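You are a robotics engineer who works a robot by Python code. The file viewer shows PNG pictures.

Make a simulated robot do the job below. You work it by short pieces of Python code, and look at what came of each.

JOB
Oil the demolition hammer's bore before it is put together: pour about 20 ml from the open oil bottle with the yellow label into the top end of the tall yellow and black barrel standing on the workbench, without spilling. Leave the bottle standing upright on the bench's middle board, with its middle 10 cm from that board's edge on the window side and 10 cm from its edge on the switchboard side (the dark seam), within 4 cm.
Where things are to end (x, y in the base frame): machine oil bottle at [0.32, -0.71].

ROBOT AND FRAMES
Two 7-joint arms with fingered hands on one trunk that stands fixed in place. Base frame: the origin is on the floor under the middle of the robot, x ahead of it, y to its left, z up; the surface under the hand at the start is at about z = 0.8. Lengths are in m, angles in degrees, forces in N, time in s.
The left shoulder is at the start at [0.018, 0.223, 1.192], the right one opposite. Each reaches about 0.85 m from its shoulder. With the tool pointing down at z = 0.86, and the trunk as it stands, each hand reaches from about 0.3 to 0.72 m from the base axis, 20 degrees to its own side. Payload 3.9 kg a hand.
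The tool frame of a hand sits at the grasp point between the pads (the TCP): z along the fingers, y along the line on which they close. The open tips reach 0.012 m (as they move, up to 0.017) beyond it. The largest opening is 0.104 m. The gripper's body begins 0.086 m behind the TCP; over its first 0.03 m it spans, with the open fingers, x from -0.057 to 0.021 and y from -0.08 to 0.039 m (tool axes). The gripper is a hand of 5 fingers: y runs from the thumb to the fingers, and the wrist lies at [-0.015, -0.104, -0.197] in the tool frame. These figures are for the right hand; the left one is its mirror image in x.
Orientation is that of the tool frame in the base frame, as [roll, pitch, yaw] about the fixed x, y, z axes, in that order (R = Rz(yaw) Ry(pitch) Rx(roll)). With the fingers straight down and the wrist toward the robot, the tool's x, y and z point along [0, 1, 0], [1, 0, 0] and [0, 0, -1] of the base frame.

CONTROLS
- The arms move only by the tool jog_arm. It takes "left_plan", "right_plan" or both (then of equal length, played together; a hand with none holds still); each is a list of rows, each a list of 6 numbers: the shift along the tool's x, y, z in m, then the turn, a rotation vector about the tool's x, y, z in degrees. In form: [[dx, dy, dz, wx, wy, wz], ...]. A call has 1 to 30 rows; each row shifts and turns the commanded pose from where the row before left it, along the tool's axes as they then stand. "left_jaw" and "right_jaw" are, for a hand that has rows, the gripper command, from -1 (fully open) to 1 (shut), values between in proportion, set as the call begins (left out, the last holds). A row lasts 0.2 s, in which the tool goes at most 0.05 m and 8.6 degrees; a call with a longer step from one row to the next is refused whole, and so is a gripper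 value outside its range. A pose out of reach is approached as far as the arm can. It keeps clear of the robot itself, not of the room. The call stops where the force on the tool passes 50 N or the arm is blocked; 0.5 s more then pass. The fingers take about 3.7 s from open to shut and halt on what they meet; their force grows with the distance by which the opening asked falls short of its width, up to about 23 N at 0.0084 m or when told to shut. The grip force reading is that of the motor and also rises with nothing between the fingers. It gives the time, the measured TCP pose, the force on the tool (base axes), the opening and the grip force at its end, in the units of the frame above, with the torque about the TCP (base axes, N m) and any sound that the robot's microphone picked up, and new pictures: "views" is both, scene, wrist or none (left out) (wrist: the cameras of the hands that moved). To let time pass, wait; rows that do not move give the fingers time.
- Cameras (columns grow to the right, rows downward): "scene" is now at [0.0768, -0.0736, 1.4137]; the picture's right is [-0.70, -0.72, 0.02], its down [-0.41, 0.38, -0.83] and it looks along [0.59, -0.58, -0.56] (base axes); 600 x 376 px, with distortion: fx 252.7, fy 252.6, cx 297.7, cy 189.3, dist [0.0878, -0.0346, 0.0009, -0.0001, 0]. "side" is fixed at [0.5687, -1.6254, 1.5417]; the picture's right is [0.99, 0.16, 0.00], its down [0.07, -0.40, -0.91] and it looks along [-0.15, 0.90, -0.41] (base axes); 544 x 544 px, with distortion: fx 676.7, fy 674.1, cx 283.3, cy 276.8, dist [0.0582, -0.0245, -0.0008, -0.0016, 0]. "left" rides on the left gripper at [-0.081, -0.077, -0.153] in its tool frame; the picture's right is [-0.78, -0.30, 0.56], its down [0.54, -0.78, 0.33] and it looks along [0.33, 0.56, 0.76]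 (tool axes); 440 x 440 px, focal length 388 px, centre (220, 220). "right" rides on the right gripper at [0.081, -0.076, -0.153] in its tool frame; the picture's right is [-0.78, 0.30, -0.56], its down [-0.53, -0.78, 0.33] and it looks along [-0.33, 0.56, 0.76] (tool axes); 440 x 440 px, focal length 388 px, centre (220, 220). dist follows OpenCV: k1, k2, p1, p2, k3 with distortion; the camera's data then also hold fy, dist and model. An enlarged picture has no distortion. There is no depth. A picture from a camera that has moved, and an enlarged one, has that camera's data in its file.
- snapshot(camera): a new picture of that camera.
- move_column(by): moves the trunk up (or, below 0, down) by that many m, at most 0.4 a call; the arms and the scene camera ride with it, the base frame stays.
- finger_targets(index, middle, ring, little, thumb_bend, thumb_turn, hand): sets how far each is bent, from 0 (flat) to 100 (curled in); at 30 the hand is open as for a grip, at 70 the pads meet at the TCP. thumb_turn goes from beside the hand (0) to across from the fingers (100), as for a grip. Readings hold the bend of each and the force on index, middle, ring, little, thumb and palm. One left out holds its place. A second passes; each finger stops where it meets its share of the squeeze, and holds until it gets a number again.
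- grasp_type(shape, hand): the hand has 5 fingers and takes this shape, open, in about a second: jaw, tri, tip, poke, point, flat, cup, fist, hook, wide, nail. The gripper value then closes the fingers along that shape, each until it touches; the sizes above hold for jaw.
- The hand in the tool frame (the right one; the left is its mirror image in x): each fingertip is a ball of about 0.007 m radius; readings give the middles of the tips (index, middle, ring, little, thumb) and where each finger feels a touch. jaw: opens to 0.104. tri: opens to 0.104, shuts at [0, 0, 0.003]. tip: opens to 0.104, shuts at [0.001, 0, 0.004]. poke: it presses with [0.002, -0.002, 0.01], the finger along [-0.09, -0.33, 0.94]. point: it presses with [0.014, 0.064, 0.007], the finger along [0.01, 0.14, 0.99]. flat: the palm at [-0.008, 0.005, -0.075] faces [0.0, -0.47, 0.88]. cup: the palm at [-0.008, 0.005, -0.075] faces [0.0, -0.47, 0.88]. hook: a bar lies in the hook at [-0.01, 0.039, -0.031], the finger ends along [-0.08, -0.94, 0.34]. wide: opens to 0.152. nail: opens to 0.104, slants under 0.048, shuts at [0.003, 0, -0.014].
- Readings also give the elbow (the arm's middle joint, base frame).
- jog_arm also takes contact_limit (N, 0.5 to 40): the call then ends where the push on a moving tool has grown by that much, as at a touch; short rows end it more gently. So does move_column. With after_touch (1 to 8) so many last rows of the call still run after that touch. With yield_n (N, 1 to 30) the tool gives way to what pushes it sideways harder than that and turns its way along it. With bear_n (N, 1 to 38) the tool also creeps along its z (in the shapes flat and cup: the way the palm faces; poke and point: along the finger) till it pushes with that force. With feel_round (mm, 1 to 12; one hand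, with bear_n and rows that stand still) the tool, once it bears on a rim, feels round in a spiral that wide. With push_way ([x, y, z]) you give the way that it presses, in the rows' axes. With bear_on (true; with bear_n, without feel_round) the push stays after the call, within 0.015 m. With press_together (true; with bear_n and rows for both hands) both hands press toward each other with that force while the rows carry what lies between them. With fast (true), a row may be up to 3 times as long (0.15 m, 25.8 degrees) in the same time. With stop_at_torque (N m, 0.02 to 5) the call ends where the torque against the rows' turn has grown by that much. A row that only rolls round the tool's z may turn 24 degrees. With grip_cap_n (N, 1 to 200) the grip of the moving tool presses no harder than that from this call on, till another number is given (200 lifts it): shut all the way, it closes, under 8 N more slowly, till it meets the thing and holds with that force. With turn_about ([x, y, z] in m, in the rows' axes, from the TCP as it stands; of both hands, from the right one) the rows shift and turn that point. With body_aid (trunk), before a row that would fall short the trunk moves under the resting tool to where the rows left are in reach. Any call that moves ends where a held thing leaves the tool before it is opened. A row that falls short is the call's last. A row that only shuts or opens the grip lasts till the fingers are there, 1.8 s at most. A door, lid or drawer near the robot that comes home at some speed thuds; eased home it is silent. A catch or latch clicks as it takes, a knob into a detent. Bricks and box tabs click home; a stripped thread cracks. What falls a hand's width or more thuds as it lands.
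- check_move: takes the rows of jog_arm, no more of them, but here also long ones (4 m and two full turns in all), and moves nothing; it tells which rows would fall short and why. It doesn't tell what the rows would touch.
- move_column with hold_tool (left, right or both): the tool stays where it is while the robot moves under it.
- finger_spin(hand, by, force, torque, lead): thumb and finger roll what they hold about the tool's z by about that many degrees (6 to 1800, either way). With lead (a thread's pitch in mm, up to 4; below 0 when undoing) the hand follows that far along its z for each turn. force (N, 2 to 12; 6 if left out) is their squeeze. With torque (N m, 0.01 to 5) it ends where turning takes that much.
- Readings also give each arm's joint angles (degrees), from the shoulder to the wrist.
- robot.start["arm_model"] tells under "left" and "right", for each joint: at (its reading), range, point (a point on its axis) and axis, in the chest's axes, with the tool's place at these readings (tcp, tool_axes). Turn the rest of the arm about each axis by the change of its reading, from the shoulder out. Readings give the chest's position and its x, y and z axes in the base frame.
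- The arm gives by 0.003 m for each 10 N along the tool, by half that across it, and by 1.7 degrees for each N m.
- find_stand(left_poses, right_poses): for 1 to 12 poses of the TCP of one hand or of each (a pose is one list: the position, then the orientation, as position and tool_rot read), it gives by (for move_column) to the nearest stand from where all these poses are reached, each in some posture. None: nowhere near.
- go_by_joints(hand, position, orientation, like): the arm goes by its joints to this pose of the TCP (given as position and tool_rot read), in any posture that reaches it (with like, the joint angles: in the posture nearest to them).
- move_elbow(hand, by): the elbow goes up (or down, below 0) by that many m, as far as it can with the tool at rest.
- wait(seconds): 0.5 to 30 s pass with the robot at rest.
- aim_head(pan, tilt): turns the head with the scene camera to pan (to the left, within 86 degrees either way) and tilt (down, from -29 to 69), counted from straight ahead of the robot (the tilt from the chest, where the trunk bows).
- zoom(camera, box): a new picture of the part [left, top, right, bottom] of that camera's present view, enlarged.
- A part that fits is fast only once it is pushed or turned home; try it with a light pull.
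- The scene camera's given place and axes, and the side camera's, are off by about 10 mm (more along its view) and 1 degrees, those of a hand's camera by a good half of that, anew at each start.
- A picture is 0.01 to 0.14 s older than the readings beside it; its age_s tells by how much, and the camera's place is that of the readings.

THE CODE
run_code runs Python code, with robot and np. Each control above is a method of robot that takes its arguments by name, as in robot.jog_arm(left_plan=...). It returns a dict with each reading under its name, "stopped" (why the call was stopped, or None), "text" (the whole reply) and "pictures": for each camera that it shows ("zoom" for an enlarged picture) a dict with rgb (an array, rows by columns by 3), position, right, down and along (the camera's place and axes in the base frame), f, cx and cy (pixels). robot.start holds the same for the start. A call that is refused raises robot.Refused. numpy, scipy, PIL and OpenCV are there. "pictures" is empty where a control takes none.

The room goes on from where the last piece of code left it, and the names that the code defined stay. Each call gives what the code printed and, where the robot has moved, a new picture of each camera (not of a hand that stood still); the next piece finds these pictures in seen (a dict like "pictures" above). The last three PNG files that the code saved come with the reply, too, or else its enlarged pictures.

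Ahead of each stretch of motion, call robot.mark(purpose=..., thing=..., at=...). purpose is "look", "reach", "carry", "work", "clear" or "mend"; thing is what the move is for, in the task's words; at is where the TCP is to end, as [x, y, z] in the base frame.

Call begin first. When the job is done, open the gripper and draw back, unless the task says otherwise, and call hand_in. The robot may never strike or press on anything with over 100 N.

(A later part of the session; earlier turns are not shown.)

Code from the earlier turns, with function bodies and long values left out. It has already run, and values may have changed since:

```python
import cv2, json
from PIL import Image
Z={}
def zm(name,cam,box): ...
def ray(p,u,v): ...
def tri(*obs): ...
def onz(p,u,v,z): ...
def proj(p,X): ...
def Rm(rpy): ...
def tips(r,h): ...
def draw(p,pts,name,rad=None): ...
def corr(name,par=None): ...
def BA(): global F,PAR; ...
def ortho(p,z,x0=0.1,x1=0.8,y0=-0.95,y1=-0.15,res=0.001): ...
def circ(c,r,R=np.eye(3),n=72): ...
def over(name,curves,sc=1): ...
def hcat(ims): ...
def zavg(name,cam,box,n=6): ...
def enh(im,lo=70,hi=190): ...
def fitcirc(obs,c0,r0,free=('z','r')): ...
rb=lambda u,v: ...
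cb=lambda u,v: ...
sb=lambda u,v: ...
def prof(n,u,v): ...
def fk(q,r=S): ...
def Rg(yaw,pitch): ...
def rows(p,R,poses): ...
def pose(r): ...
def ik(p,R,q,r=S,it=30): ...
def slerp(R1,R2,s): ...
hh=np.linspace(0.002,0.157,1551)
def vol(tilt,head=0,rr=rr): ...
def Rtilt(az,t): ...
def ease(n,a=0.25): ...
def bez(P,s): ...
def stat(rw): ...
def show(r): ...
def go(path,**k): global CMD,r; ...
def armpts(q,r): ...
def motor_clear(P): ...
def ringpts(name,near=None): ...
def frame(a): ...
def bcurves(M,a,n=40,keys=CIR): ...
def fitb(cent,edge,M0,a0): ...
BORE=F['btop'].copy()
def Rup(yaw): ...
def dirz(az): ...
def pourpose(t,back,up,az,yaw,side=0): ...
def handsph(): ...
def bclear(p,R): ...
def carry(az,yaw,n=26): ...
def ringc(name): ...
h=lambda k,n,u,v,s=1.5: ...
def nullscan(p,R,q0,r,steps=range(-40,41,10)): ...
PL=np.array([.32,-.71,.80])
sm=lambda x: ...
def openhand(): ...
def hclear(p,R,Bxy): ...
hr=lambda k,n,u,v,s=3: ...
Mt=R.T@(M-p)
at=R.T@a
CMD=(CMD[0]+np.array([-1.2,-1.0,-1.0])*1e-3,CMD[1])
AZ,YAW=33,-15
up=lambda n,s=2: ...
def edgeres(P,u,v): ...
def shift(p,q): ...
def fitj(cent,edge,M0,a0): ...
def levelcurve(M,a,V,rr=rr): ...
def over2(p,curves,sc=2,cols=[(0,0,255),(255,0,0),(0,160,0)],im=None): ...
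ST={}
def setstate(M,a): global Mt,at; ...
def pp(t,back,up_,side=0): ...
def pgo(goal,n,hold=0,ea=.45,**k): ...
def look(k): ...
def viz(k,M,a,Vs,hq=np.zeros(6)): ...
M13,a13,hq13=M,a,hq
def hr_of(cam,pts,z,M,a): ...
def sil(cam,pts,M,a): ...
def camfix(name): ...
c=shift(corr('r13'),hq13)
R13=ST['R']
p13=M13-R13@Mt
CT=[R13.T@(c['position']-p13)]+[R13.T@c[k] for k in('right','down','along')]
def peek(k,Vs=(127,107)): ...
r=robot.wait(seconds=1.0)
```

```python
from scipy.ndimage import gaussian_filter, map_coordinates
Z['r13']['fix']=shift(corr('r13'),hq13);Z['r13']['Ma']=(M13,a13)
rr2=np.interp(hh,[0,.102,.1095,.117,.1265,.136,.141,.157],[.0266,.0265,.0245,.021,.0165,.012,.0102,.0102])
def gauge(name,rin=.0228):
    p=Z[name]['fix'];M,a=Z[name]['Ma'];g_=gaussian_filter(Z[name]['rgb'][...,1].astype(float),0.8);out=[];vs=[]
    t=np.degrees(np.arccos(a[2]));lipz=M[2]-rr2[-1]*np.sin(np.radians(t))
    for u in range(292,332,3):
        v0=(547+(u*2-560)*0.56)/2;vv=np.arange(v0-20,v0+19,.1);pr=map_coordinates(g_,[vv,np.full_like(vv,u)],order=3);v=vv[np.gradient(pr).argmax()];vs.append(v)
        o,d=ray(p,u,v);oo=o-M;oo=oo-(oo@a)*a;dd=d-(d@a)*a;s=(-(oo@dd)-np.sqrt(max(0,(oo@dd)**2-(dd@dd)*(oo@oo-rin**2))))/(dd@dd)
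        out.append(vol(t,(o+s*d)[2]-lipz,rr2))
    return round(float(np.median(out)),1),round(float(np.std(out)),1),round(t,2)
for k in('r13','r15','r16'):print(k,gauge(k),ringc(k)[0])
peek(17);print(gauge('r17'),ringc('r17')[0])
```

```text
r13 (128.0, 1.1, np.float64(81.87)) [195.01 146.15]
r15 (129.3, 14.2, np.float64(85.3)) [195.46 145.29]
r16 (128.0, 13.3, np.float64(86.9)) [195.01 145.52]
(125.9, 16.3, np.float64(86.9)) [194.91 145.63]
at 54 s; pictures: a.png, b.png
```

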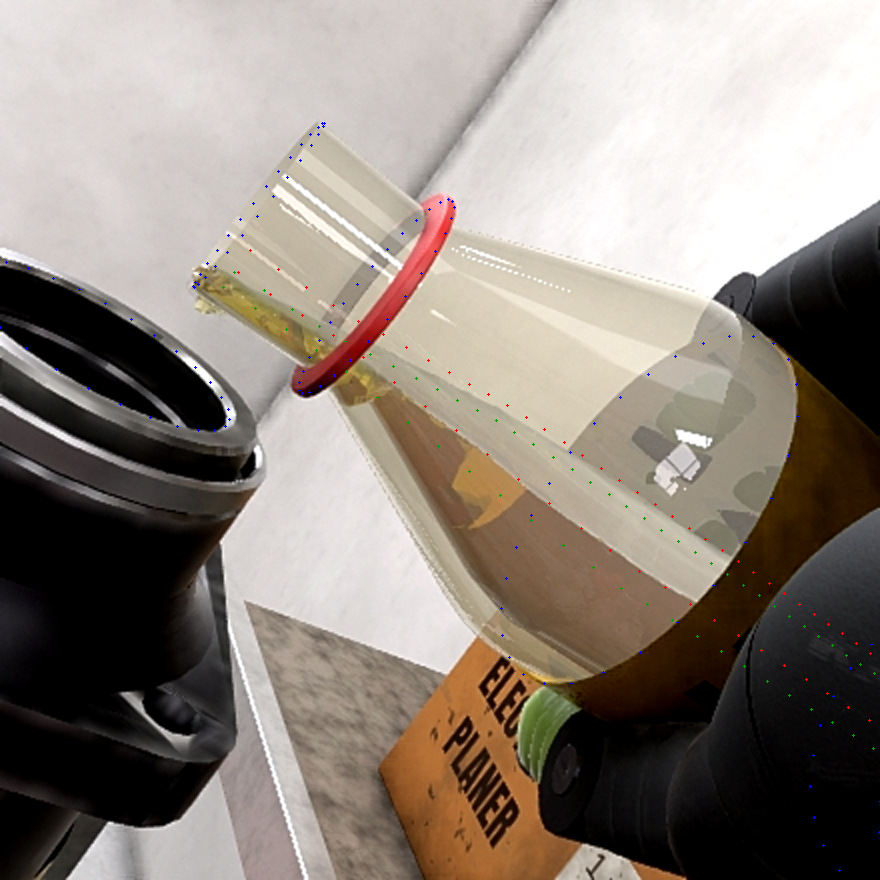

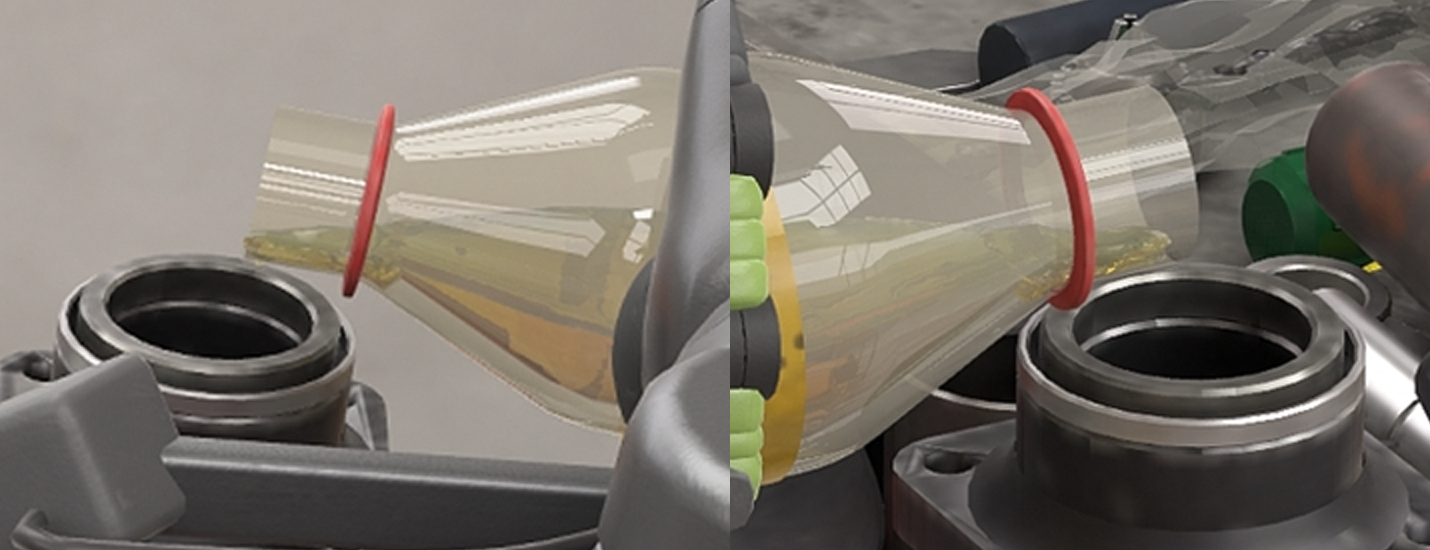

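```python
def gauge(name,rin=.0228):
    p=Z[name]['fix'];M,a=Z[name]['Ma'];g_=gaussian_filter(Z[name]['rgb'][...,1].astype(float),0.8);out=[]
    t=np.degrees(np.arccos(a[2]));lipz=M[2]-rr2[-1]*np.sin(np.radians(t))
    for u in range(292,326,3):
        v0=(547+(u*2-560)*0.56)/2;vv=np.arange(v0-22,v0+14,.1);pr=map_coordinates(g_,[vv,np.full_like(vv,u)],order=1);v=vv[gaussian_filter(np.gradient(pr),6).argmin()]
        o,d=ray(p,u,v);oo=o-M;oo=oo-(oo@a)*a;dd=d-(d@a)*a;s=(-(oo@dd)-np.sqrt(max(0,(oo@dd)**2-(dd@dd)*(oo@oo-rin**2))))/(dd@dd)
        out.append(vol(t,(o+s*d)[2]-lipz,rr2))
    return round(float(np.median(out)),1),round(float(np.std(out)),1)
refs=[gauge(k) for k in('r13','r15','r16','r17')];print(refs);V0=(refs[0][0]+refs[1][0])/2
assert refs[1][1]<3 and abs(refs[0][0]-refs[1][0])<4
def quick(k):
    zavg(k,'right',[0,60,320,380],1);Z[k]['fix']=camfix(k);Z[k]['Ma']=(CMD[0]+CMD[1]@Mt,CMD[1]@at);return gauge(k)
robot.mark(purpose='work',thing='pour oil from the bottle into the barrel',at=pp(88.7,.002,.011)[0].round(4).tolist())
pgo([88.7,.002,.011,0],5)
log=[];done=False
for i in range(24):
    v,sd=quick(f'rq{i}');log.append((round(V0-v,1),sd,ringc(f'rq{i}')[0].tolist()))
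    rate=0 if i<2 else max(0,(log[-1][0]-log[-3][0])/2)
    if V0-v+1.5*rate>=19.7 or sd>5: done=True;break
print(log)
if done:
    pgo([81.87,.003,.0118,0],5,hold=3,ea=.3);peek(18,(127,107));print('after',V0-gauge('r18')[0],gauge('r18'),ringc('r18')[0])
else: peek(18)
ks=np.linspace(0,len(log)-1,6).astype(int)
Image.fromarray(np.vstack([np.hstack([Z[f'rq{k}']['rgb'] for k in ks[:3]]),np.hstack([Z[f'rq{k}']['rgb'] for k in ks[3:]])])).save('c.png')
```

```text
[(124.1, 0.5), (126.1, 0.9), (124.0, 0.6), (122.7, 0.8)]
clear 0.006
(5, np.float64(0.0008), np.float64(0.53))
{'stopped': None, 'time': 55.5, 'right_position': [0.3927, -0.7081, 1.0743], 'right_tool_rot': [132.5, 2.4, 26.5], 'right_force': [-0.1, -0.4, -1.8], 'right_ft_torque': [-0.04, -0.01, 0.0], 'right_opening': 0.0288, 'right_grip_force': 14.1, 'right_shape': 'jaw', 'right_bend': [63.0, 67.0, 60.0, 49.0, 55.0, 100.0], 'right_finger forces': [12.3, 2.2, 1.0, 0.0, 16.5, 0.0], 'right_fingertips': [[0.0059, 0.0181, 0.0032], [-0.0116, 0.0123, 0.0023], [-0.027, 0.0213, 0.0002], [-0.043, 0.0359, -0.0116], [-0.0005, -0.0221, 0.002]], 'right_touch': [[0.0071, 0.0267, -0.0235], [-0.0128, 0.014, -0.0055], [-0.0282, 0.0201, -0.0073], None, [0.0002, -0.0274, -0.0212]], 'right_joint angles': [-40.3, 75.6, 40.3, 108.4, -4.9, -72.6, 84.7], 'right_elbow': [-0.0181, -0.546, 1.1317], "right joints allow a turn about the tool's z of": [90.0, -240.0], 'chest position': [-0.0233, -0.0016, 1.1933]}
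err mm [ 1.1  0.3 -0.7] deg [-0.06 -0.36 -0.23]
[(4.7, 0.3, [194.71, 145.64]), (6.4, 0.8, [194.42, 145.9]), (10.2, 0.7, [194.48, 145.83]), (10.7, 0.6, [194.54, 145.74]), (11.8, 0.5, [194.85, 145.55]), (13.0, 0.6, [194.69, 145.65]), (14.0, 0.4, [194.32, 145.94]), (14.7, 0.5, [194.87, 145.49]), (15.8, 0.7, [194.48, 145.82]), (16.6, 0.8, [194.34, 145.98]), (17.0, 0.7, [194.51, 145.74]), (18.2, 0.7, [194.65, 145.64]), (18.6, 0.7, [195.06, 145.27])]
clear 0.0043
(8, np.float64(0.0023), np.float64(1.71))
{'stopped': None, 'time': 63.6, 'right_position': [0.393, -0.7071, 1.0639], 'right_tool_rot': [132.9, -4.1, 26.5], 'right_force': [-0.3, 0.2, -0.7], 'right_mean force': [0.02, -0.14, -1.11], 'right_ft_torque': [-0.03, -0.01, 0.03], 'right_opening': 0.0288, 'right_grip_force': 13.6, 'right_shape': 'jaw', 'right_bend': [63.0, 67.0, 60.0, 49.0, 55.0, 100.0], 'right_finger forces': [12.1, 2.3, 1.1, 0.0, 16.6, 0.0], 'right_fingertips': [[0.0059, 0.0181, 0.0032], [-0.0116, 0.0123, 0.0023], [-0.027, 0.0213, 0.0002], [-0.043, 0.0359, -0.0116], [-0.0005, -0.0221, 0.002]], 'right_touch': [[0.0073, 0.027, -0.023], [-0.0118, 0.014, -0.0052], [-0.0279, 0.0199, -0.0067], None, [-0.0011, -0.0277, -0.0205]], 'right_joint angles': [-38.7, 73.6, 38.6, 108.2, -6.1, -70.9, 90.7], 'right_elbow': [-0.0239, -0.5386, 1.1216], "right joints allow a turn about the tool's z of": [80.0, -50.0], 'chest position': [-0.0233, -0.0015, 1.1933]}
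err mm [ 0.9  1.  -1.7] deg [-0.29 -0.13 -0.26]
after 21.5 (103.6, 0.6) [194.5  146.33]
at 64 s; pictures: scene, right, side, a.png, b.png, c.png
```

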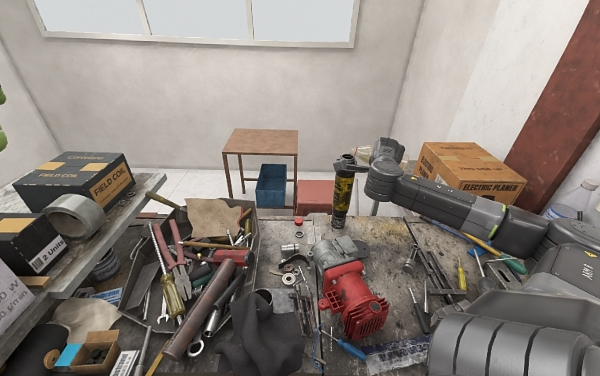

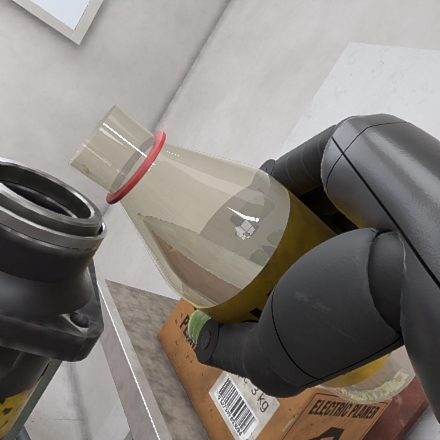

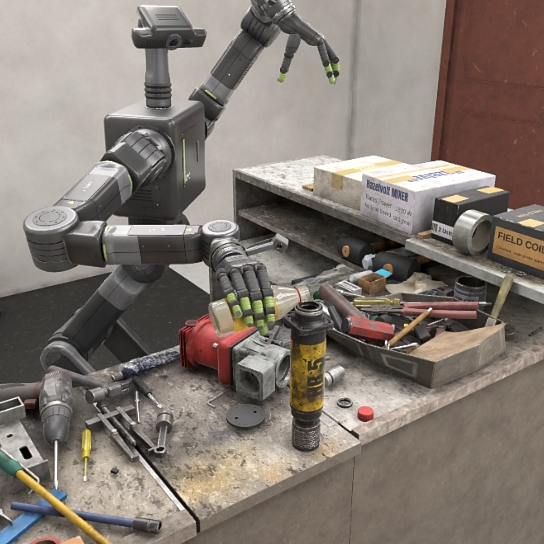

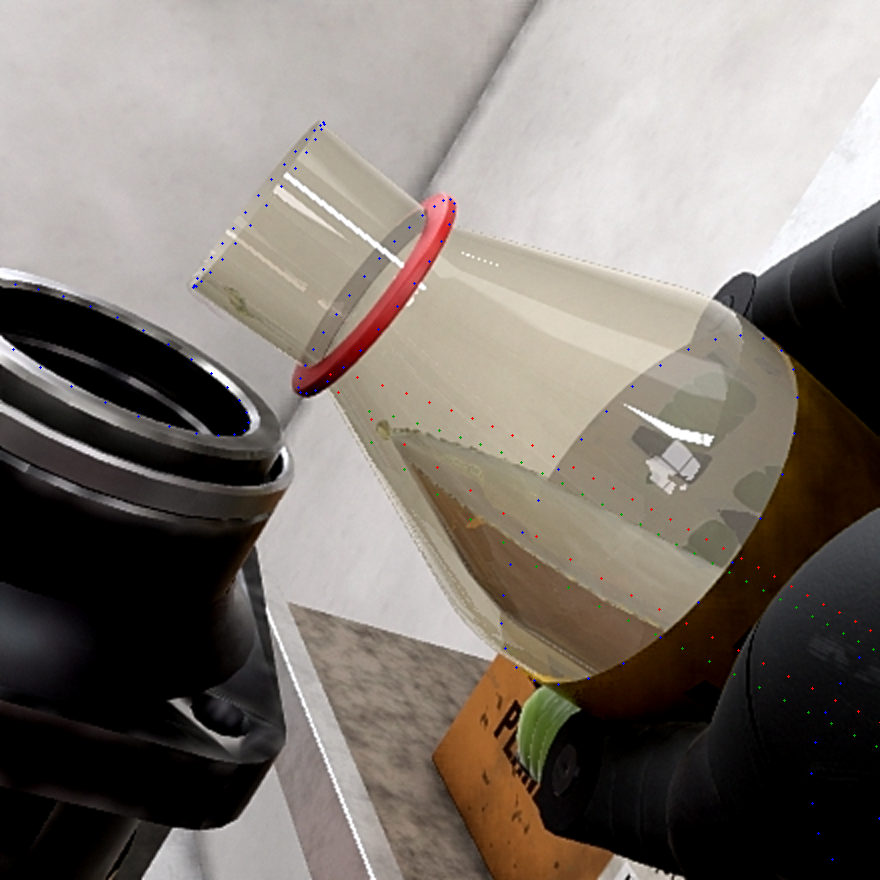

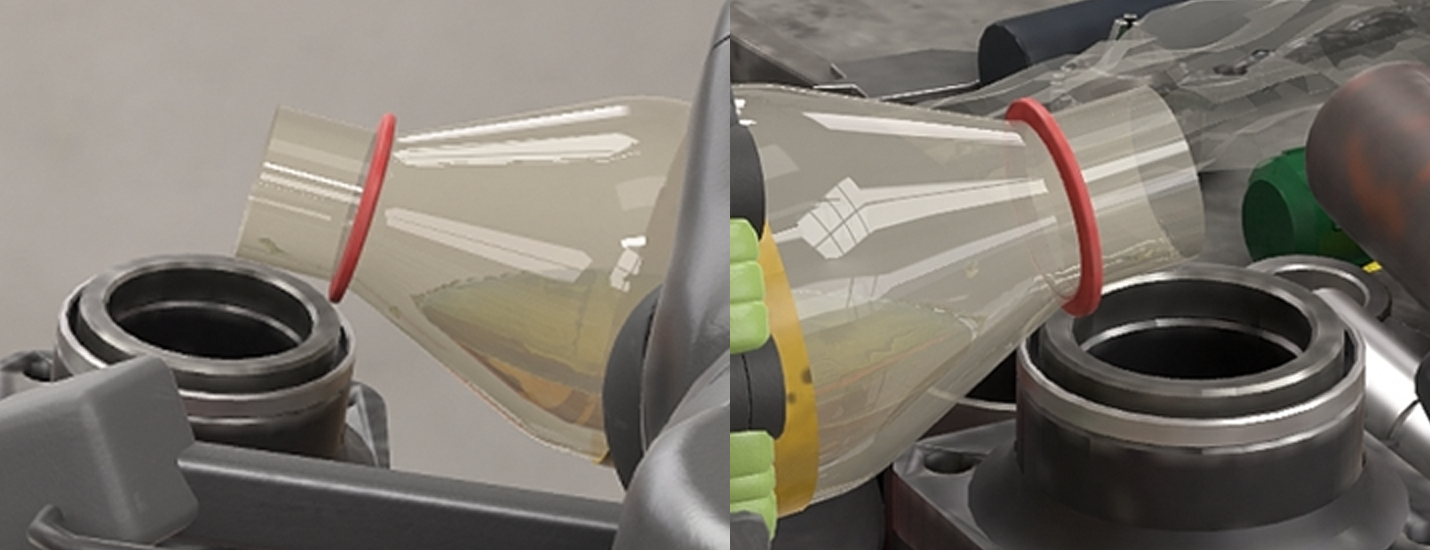

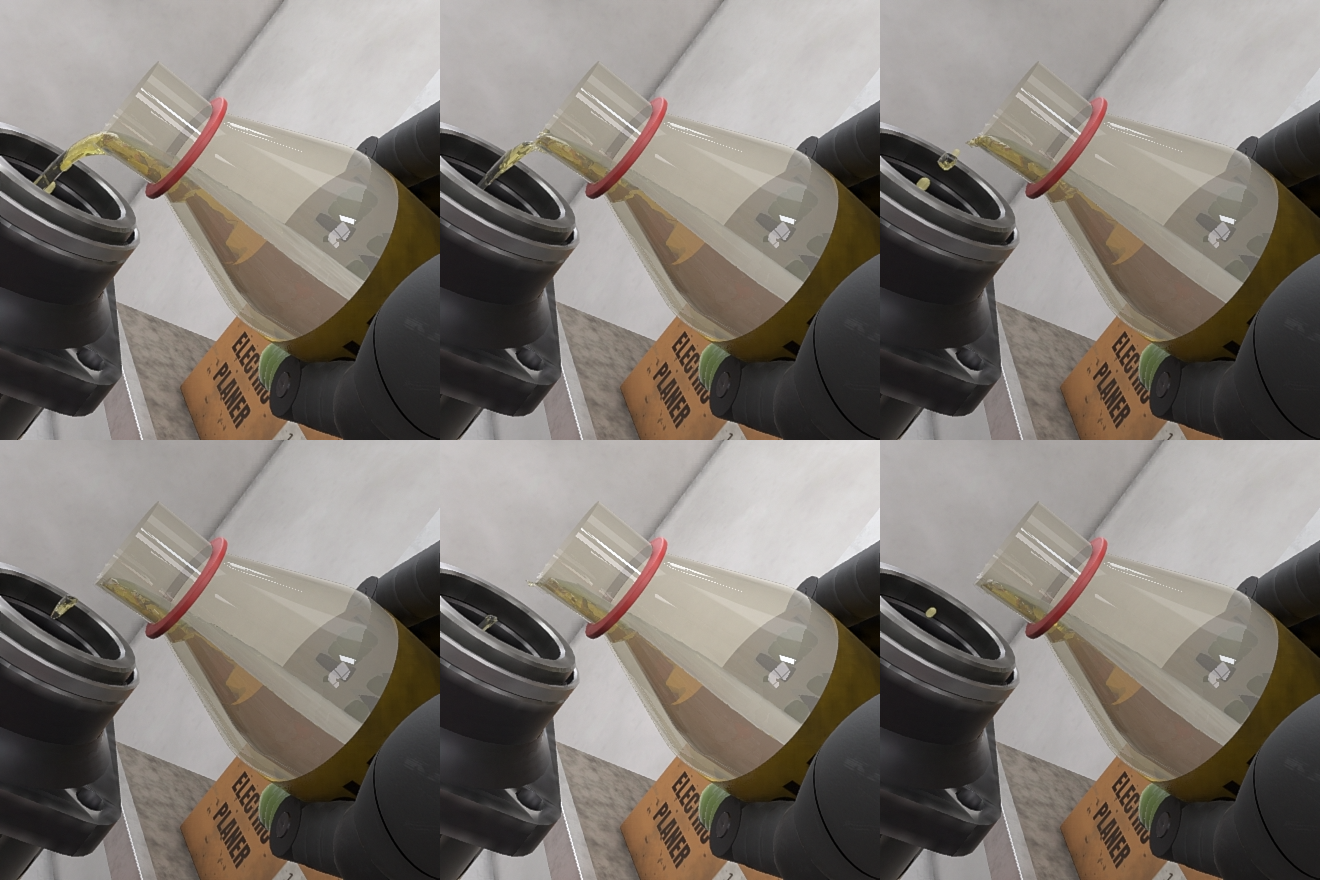

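```python
print(Mt.round(4),at.round(4))
Re=Rup(-14);pe=PL+[0,0,.157]-Re@Mt;Gt=Mt-.08*at;G0=CMD[0]+CMD[1]@Gt;Ge=pe+Re@Gt+[0,0,.009];n=22;path=[]
for i,s in enumerate(ease(n,.45)):
    u=(i+1)/n;Rr=slerp(CMD[1],Re,sm(u/.75));path.append((bez([G0,G0-.05*dirz(AZ)+[0,0,.012],Ge+[0,0,.10],Ge],s)-Rr@Gt,Rr))
q=np.array(r['right_joint angles']);mc=[]
for x in path:q,e=ik(*x,q,r);mc.append(motor_clear(armpts(q,r)))
bc=[bclear(*x) for x in path];print(bc,min(mc),q.round(),fk(q,r)[2][[3,5]].round(3),stat(rows(*CMD,path)))
c=robot.check_move(right_plan=rows(*CMD,path));print(c['text'])
if 'every row is in reach' in c['text'] and min(bc)>0.004 and min(bc[3:])>0.012 and min(mc)>0.015:
    robot.mark(purpose='carry',thing='oil bottle to its place on the middle board',at=pe.round(4).tolist())
    go(path)
    zm('s19','side',[155,348,285,478]);zm('c19','scene',[335,175,447,245]);zavg('r19','right',[0,60,320,380],1);print(ringc('r19'))
    cs=bcurves(CMD[0]+CMD[1]@Mt,CMD[1]@at,30)
    Image.fromarray(over('s19',cs,1.5)).save('s19.png');Image.fromarray(over('c19',cs,1.5)).save('c19.png')
```

```text
[ 0.0824 -0.0012 -0.0369] [ 9.948e-01  8.000e-04 -1.017e-01]
[0.0055, 0.0091, 0.0146, 0.0213, 0.0287, 0.033, 0.0365, 0.0392, 0.0413, 0.0449, 0.0503, 0.0581, 0.0633, 0.065, 0.0664, 0.0676, 0.0685, 0.069, 0.0692, 0.0693, 0.0693, 0.0693] 0.022522290375216192 [-10.  20.  46.  85. -22.  -9. 131.] [[-0.029 -0.35   0.894]
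 [ 0.181 -0.569  0.885]] (22, np.float64(0.0171), np.float64(7.43))
every row is in reach
right fingertips at the last pose, as now bent (base frame): [[0.347, -0.736, 0.885], [0.347, -0.73, 0.868], [0.341, -0.738, 0.852], [0.324, -0.749, 0.837], [0.356, -0.697, 0.879]]
(22, np.float64(0.0171), np.float64(7.43))
{'stopped': None, 'time': 68.5, 'right_position': [0.3487, -0.7185, 0.878], 'right_tool_rot': [-179.4, -84.3, -15.0], 'right_force': [0.1, -0.6, -1.6], 'right_ft_torque': [-0.03, -0.02, 0.0], 'right_opening': 0.0287, 'right_grip_force': 13.6, 'right_shape': 'jaw', 'right_bend': [62.0, 67.0, 60.0, 49.0, 55.0, 100.0], 'right_finger forces': [12.5, 2.2, 1.1, 0.0, 16.0, 0.0], 'right_fingertips': [[0.0059, 0.0181, 0.0032], [-0.0116, 0.0123, 0.0023], [-0.027, 0.0213, 0.0002], [-0.043, 0.0359, -0.0116], [0.0004, -0.0224, 0.0009]], 'right_touch': [[0.0077, 0.027, -0.0227], [-0.012, 0.014, -0.0055], [-0.0275, 0.0202, -0.0069], None, [-0.0007, -0.0259, -0.0212]], 'right_joint angles': [-9.3, 19.7, 46.5, 85.8, -21.9, -9.5, 130.0], 'right_elbow': [-0.0256, -0.3486, 0.8936], "right joints allow a turn about the tool's z of": [180.0, -100.0], 'chest position': [-0.024, -0.0031, 1.193]}
err mm [ 1.5 -0.4 -2.2] deg [ 0.07 -0.16 -0.4 ]
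s19 (544, 544, 3) 2834.7 536.0 -298.6
c19 (377, 600, 3) 1366.4 -193.9 77.1
(array([248.14, 394.19]), array([ 213,  328,   67,  112, 3350], dtype=int32))
at 69 s; pictures: scene, right, side, s19.png, c19.png
```

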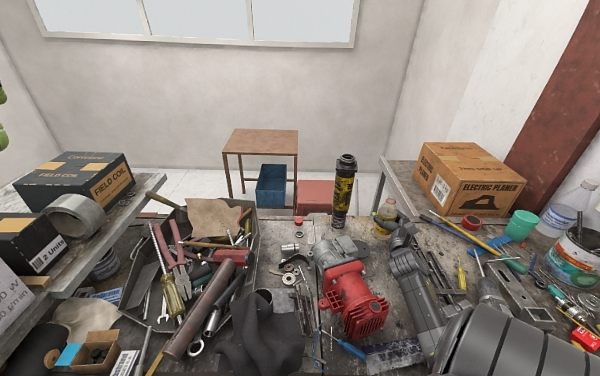

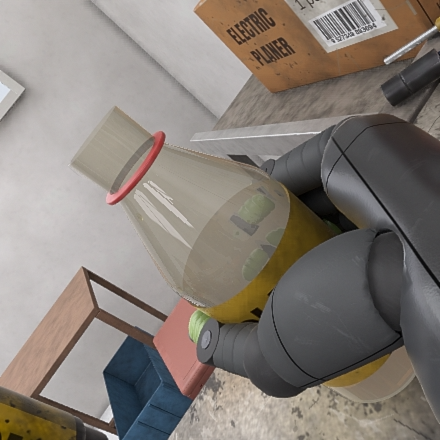

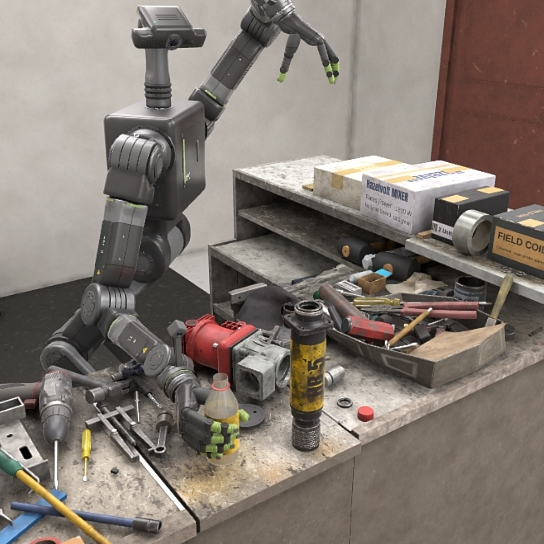

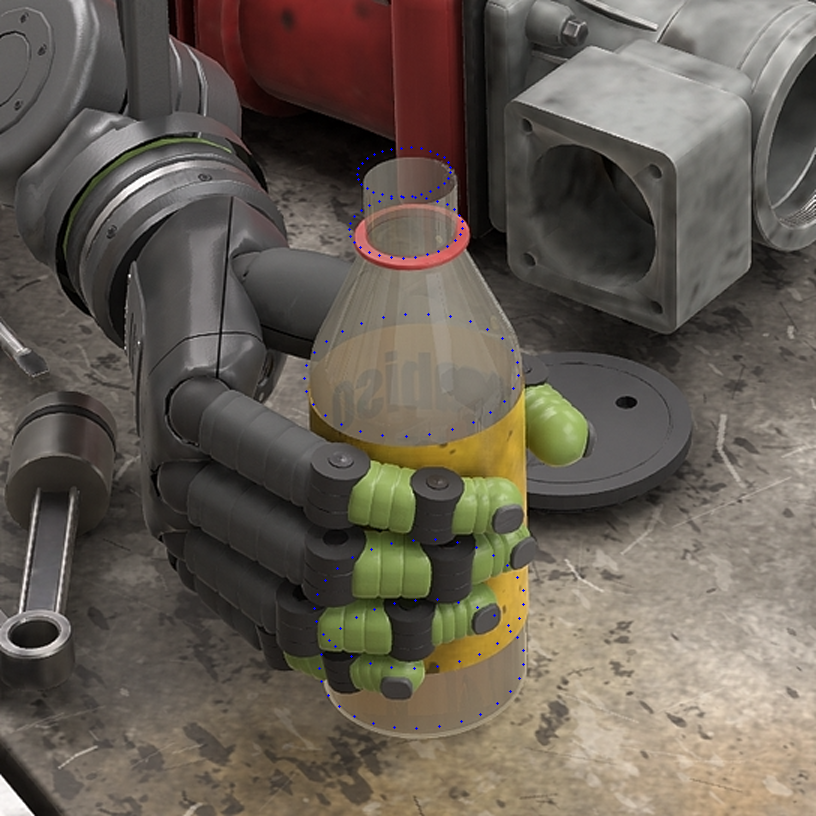

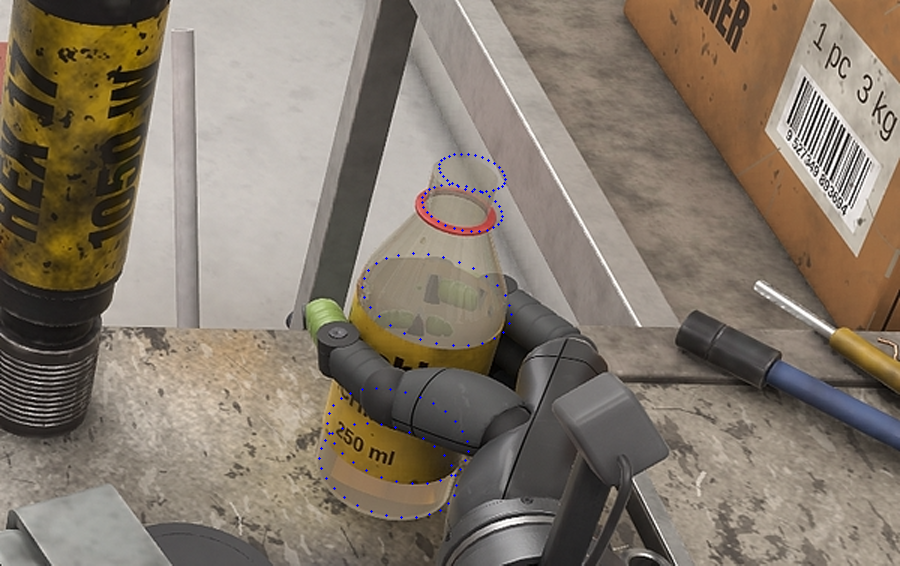

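```python
robot.mark(purpose='carry',thing='oil bottle to its place on the middle board',at=pe.round(4).tolist())
p_=CMD[0].copy()
go([(p_-[0,0,z],CMD[1]) for z in(.0025,.0045,.006,.007,.008,.009,.010)],contact_limit=2.5)
if r['stopped']:
    robot.mark(purpose='clear',thing='oil bottle',at=CMD[0].round(4).tolist())
    go([CMD],right_jaw=-1)
zm('s20','side',[155,348,285,478]);zm('c20','scene',[335,175,447,245])
```

```text
(7, np.float64(0.0025), np.float64(0.0))
{'stopped': "stopped in row 6 (right hand): the force on the tool changed by as much as was asked; the commanded pose now lies on the row's line, as far along as the tool got", 'time': 70.1, 'right_position': [0.3485, -0.7174, 0.8732], 'right_tool_rot': [-179.4, -84.2, -14.9], 'right_force': [0.5, 0.8, 1.6], 'right_ft_torque': [-0.01, 0.0, -0.02], 'right_opening': 0.0287, 'right_grip_force': 14.3, 'right_shape': 'jaw', 'right_bend': [62.0, 67.0, 60.0, 49.0, 55.0, 100.0], 'right_finger forces': [12.2, 2.2, 0.9, 0.0, 16.0, 0.0], 'right_fingertips': [[0.0059, 0.0181, 0.0032], [-0.0116, 0.0123, 0.0023], [-0.027, 0.0213, 0.0002], [-0.043, 0.0359, -0.0116], [0.0019, -0.0225, 0.0016]], 'right_touch': [[0.0078, 0.0279, -0.0231], [-0.0114, 0.0141, -0.0053], [-0.0291, 0.0199, -0.0076], None, [0.0001, -0.0266, -0.0219]], 'right_joint angles': [-8.8, 19.3, 46.8, 84.7, -22.3, -8.4, 129.5], 'right_elbow': [-0.0257, -0.346, 0.8936], "right joints allow a turn about the tool's z of": [180.0, -100.0], 'chest position': [-0.0241, -0.0027, 1.193]}
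err mm [0. 0. 0.] deg [0. 0. 0.]
(1, np.float64(0.0), np.float64(0.0))
{'stopped': None, 'time': 72.5, 'right_position': [0.3485, -0.7174, 0.873], 'right_tool_rot': [-179.4, -84.2, -14.9], 'right_force': [0.3, -0.3, 0.1], 'right_mean force': [0.01, 0.03, 0.07], 'right_ft_torque': [0.0, 0.0, 0.0], 'right_opening': 0.0976, 'right_grip_force': 0.0, 'right_shape': 'jaw', 'right_bend': [30.0, 30.0, 30.0, 33.0, 35.0, 97.0], 'right_finger forces': [0.0, 0.0, 0.1, 0.1, 0.1, 0.1], 'right_fingertips': [[0.0058, 0.0587, 0.0031], [-0.0106, 0.0583, 0.0044], [-0.027, 0.0598, 0.0002], [-0.0427, 0.0548, -0.0175], [0.0001, -0.0606, 0.001]], 'right_joint angles': [-8.7, 19.2, 46.8, 84.7, -22.3, -8.4, 129.5], 'right_elbow': [-0.0257, -0.346, 0.8936], "right joints allow a turn about the tool's z of": [180.0, -100.0], 'chest position': [-0.024, -0.0029, 1.193]}
err mm [ 0.   0.  -0.2] deg [0. 0. 0.]
s20 (544, 544, 3) 2834.7 536.0 -298.6
c20 (377, 600, 3) 1366.4 -193.9 77.1
at 74 s; pictures: scene, right, side, s20.png, c20.png
```

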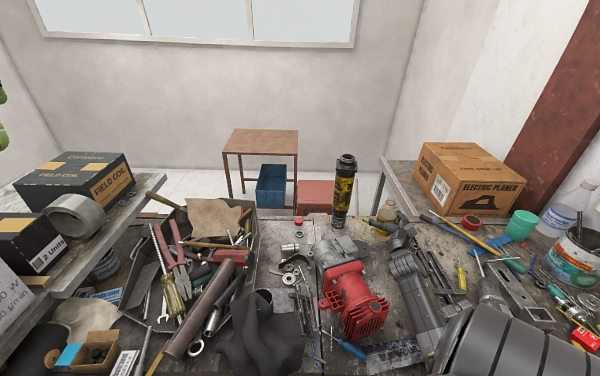

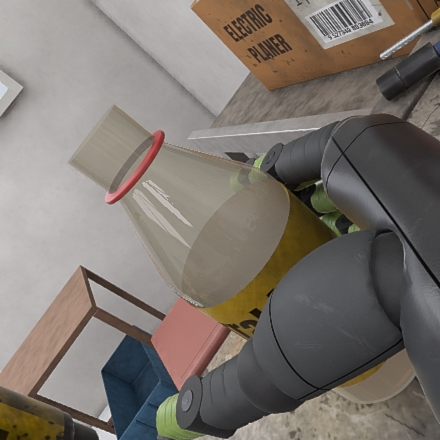

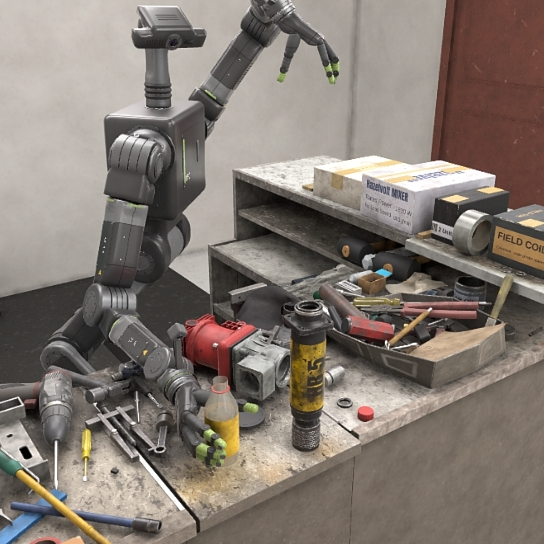

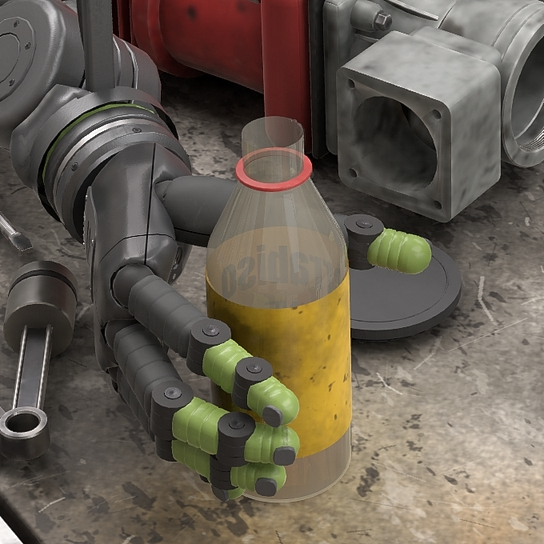

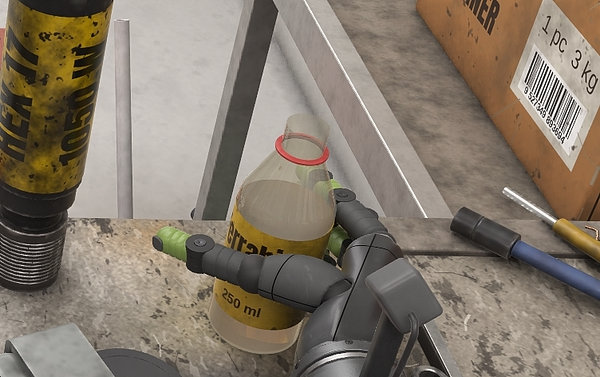

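```python
B3=tri((corr('s20'),274,169.5),(corr('c20'),302,149))[0];print(B3)
pe=np.array([.29,-.70,1.06]);Re=Rg(-18,35);p_=CMD[0].copy()
path=[(bez([p_,p_-.04*dirz(-14)+[0,0,.05],pe],s),slerp(CMD[1],Re,s)) for s in ease(11,.45)]
q=np.array(r['right_joint angles']);mc=[]
for x in path:q,e=ik(*x,q,r);mc.append(motor_clear(armpts(q,r)))
hc=[hclear(*x,B3[:2])[0] for x in path];print(hc,np.round(mc,3),q.round())
c=robot.check_move(right_plan=rows(*CMD,path));print(c['text'])
if 'every row is in reach' in c['text'] and min(hc[1:])>0.003 and min(mc)>0.012:
    robot.mark(purpose='clear',thing='oil bottle',at=pe.round(4).tolist())
    go(path)
    Z['r21f']=robot.snapshot(camera='right')['pictures']['right'];print(proj(corr('r21f'),[*B3[:2],.88]))
    zm('s21','side',[160,280,400,520]);Z['s21f']=robot.snapshot(camera='side')['pictures']['side']
    Image.fromarray(hcat([Z['s21']['rgb'],enh(np.abs(Z['s21f']['rgb'].astype(int)-Z['sS']['rgb']),0,80)])).save('s21.png')
```

```text
[ 0.3212 -0.7096  0.941 ]
[0.0032, 0.0064, 0.0122, 0.0164, 0.0204, 0.0312, 0.0419, 0.0556, 0.0734, 0.0873, 0.0924] [0.019 0.03  0.047 0.067 0.093 0.122 0.152 0.18  0.204 0.218 0.222] [-43.  51.  65. 119.  23. -71. 117.]
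every row is in reach
right fingertips at the last pose, as now bent (base frame): [[0.277, -0.758, 1.063], [0.269, -0.755, 1.049], [0.256, -0.752, 1.038], [0.234, -0.741, 1.036], [0.309, -0.643, 1.059]]
(11, np.float64(0.029), np.float64(3.96))
{'stopped': None, 'time': 79.1, 'right_position': [0.29, -0.6997, 1.0603], 'right_tool_rot': [-180.0, -55.3, -18.0], 'right_force': [-0.1, -1.4, 0.6], 'right_ft_torque': [-0.01, -0.02, 0.02], 'right_opening': 0.0977, 'right_grip_force': 0.0, 'right_shape': 'jaw', 'right_bend': [30.0, 30.0, 30.0, 31.0, 35.0, 97.0], 'right_finger forces': [0.0, 0.1, 0.0, 0.0, 0.0, 0.0], 'right_fingertips': [[0.0058, 0.0587, 0.0031], [-0.0106, 0.0583, 0.0044], [-0.027, 0.0598, 0.0002], [-0.0432, 0.0561, -0.0184], [0.0001, -0.0606, 0.001]], 'right_joint angles': [-42.4, 50.0, 65.0, 119.3, 22.8, -71.6, 116.7], 'right_elbow': [-0.1129, -0.4879, 1.0436], "right joints allow a turn about the tool's z of": [90.0, -360.0], 'chest position': [-0.0245, -0.0034, 1.193]}
err mm [0.  0.3 0.3] deg [-0.09 -0.29  0.  ]
[[256.86986221 386.66834257]]
s21 (544, 544, 3) 1537.0 279.1 -7.3
at 81 s; pictures: scene, right, side, s21.png
```

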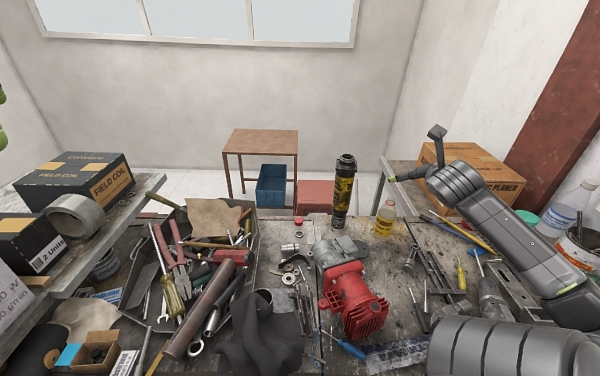

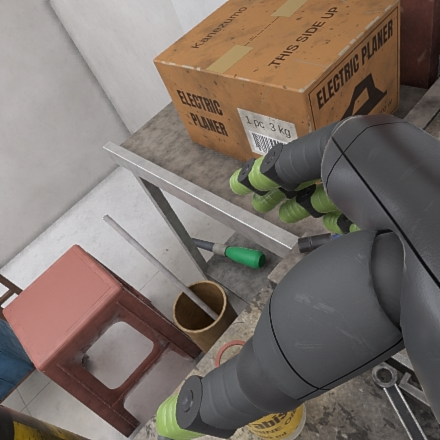

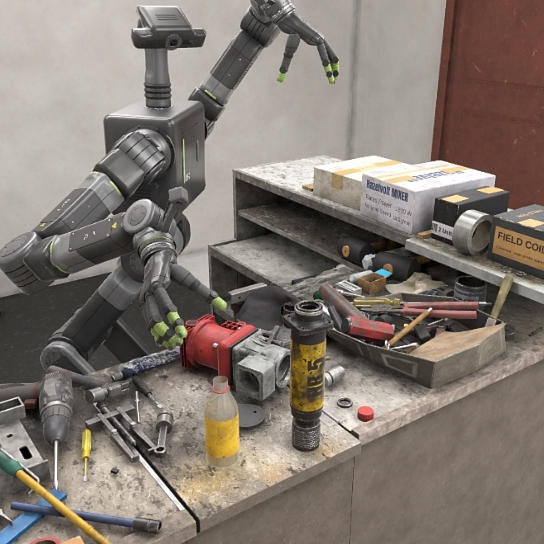

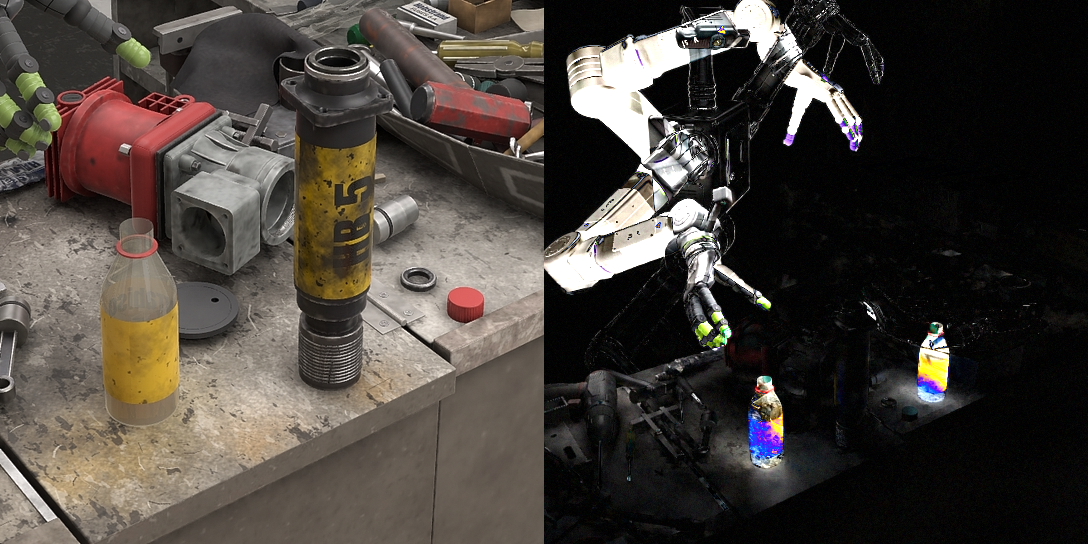

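```python
zm('s22','side',[265,285,355,375]);zm('c22','scene',[140,280,290,374])
Image.fromarray(hcat([Z['st']['rgb'],Z['s22']['rgb']])).save('s22.png')
cr=lambda im:cv2.resize(im[260:376,140:270],None,fx=5,fy=5,interpolation=cv2.INTER_CUBIC)
Z['c22f']=robot.snapshot(camera='scene')['pictures']['scene']
Image.fromarray(hcat([cr(Z['cS']['rgb']),cr(Z['c22f']['rgb'])])).save('a.png')
print(r['text'])
```

```text
s22 (544, 544, 3) 4079.6 111.1 -49.9
c22 (377, 600, 3) 1046.5 630.7 -362.0
time: 79.1
left_position: [0.3656, -0.0331, 1.3526]
left_tool_rot: [180.0, -0.1, 90.0]
left_force: [0.9, -0.6, 0.4]
left_ft_torque: [0.0, -0.07, -0.02]
left_opening: 0.1036
left_grip_force: 0.1
left_shape: jaw
left_bend: [30.0, 30.0, 30.0, 30.0, 30.0, 97.0]
left_finger forces: [0.1, 0.1, 0.0, 0.0, 0.0, 0.0]
left_fingertips: [[-0.0058, 0.0582, 0.0026], [0.0114, 0.0593, 0.004], [0.0283, 0.0606, 0.0], [0.0432, 0.0573, -0.019], [0.0003, -0.0593, 0.0018]]
left_joint angles: [145.0, 11.3, -87.1, 84.3, 105.5, -97.5, 74.5]
left_elbow: [0.2115, 0.2659, 1.4557]
right_position: [0.29, -0.6997, 1.0603]
right_tool_rot: [-180.0, -55.3, -18.0]
right_force: [-0.1, -1.4, 0.6]
right_ft_torque: [-0.01, -0.02, 0.02]
right_opening: 0.0977
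right_grip_force: 0.0
right_shape: jaw
right_bend: [30.0, 30.0, 30.0, 31.0, 35.0, 97.0]
right_finger forces: [0.0, 0.1, 0.0, 0.0, 0.0, 0.0]
right_fingertips: [[0.0058, 0.0587, 0.0031], [-0.0106, 0.0583, 0.0044], [-0.027, 0.0598, 0.0002], [-0.0432, 0.0561, -0.0184], [0.0001, -0.0606, 0.001]]
right_joint angles: [-42.4, 50.0, 65.0, 119.3, 22.8, -71.6, 116.7]
right_elbow: [-0.1129, -0.4879, 1.0436]
right joints allow a turn about the tool's z of: [90.0, -360.0]
trunk travel left (down, up): [-0.308, 0.084]
chest position: [-0.0245, -0.0034, 1.193]
chest axes: [[0.9997, 0.0001, -0.026], [0.0, 1.0, 0.0023], [0.026, -0.0023, 0.9997]]
head pan, tilt: [-44.1, 32.9]
at 84 s; pictures: c22.png, s22.png, a.png
```

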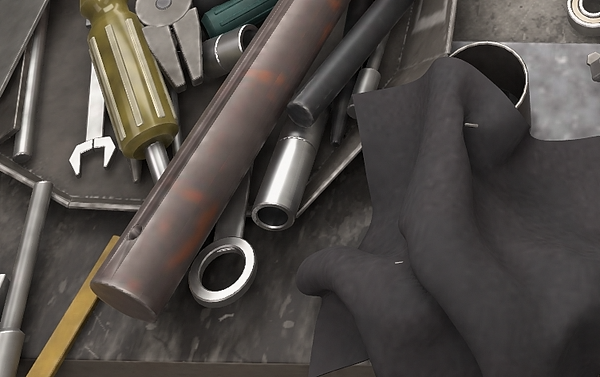

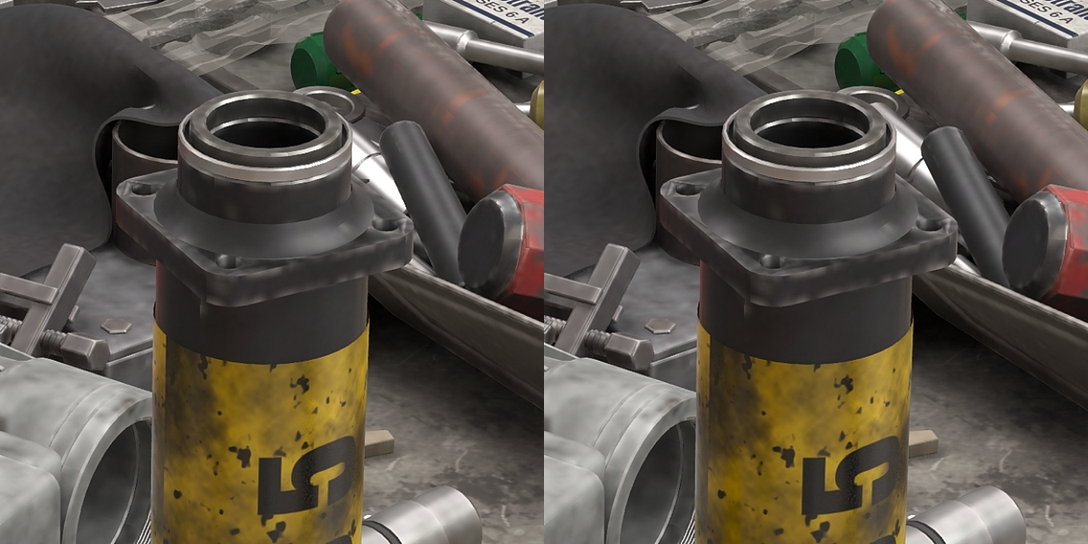

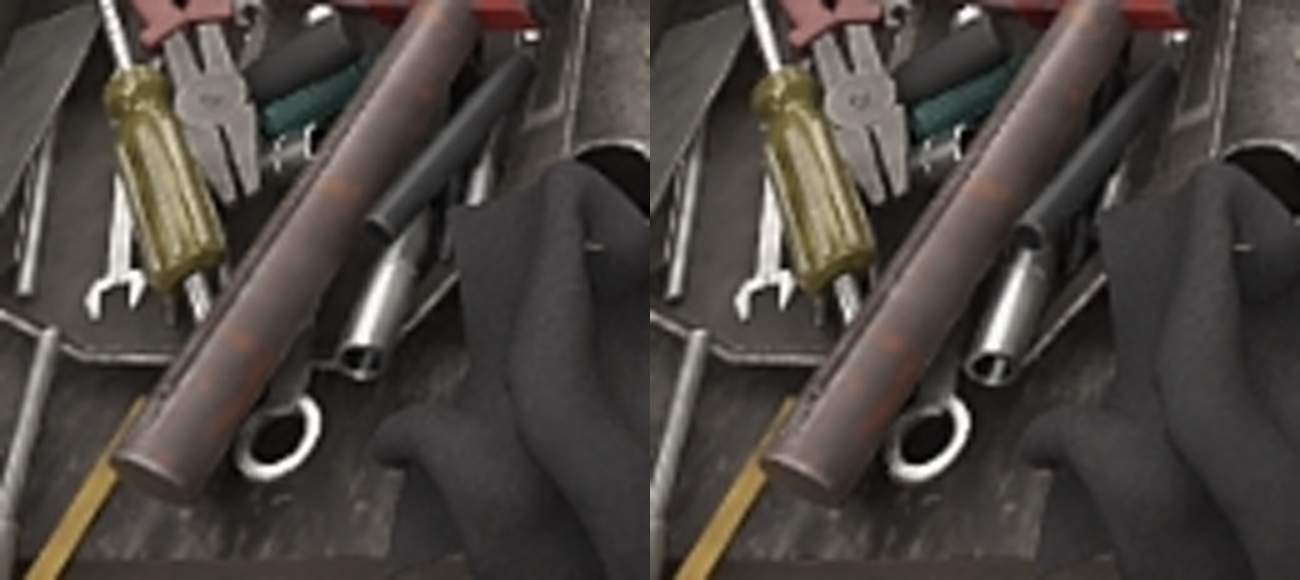

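Request:
hand_in()

```text
Handed in.
```

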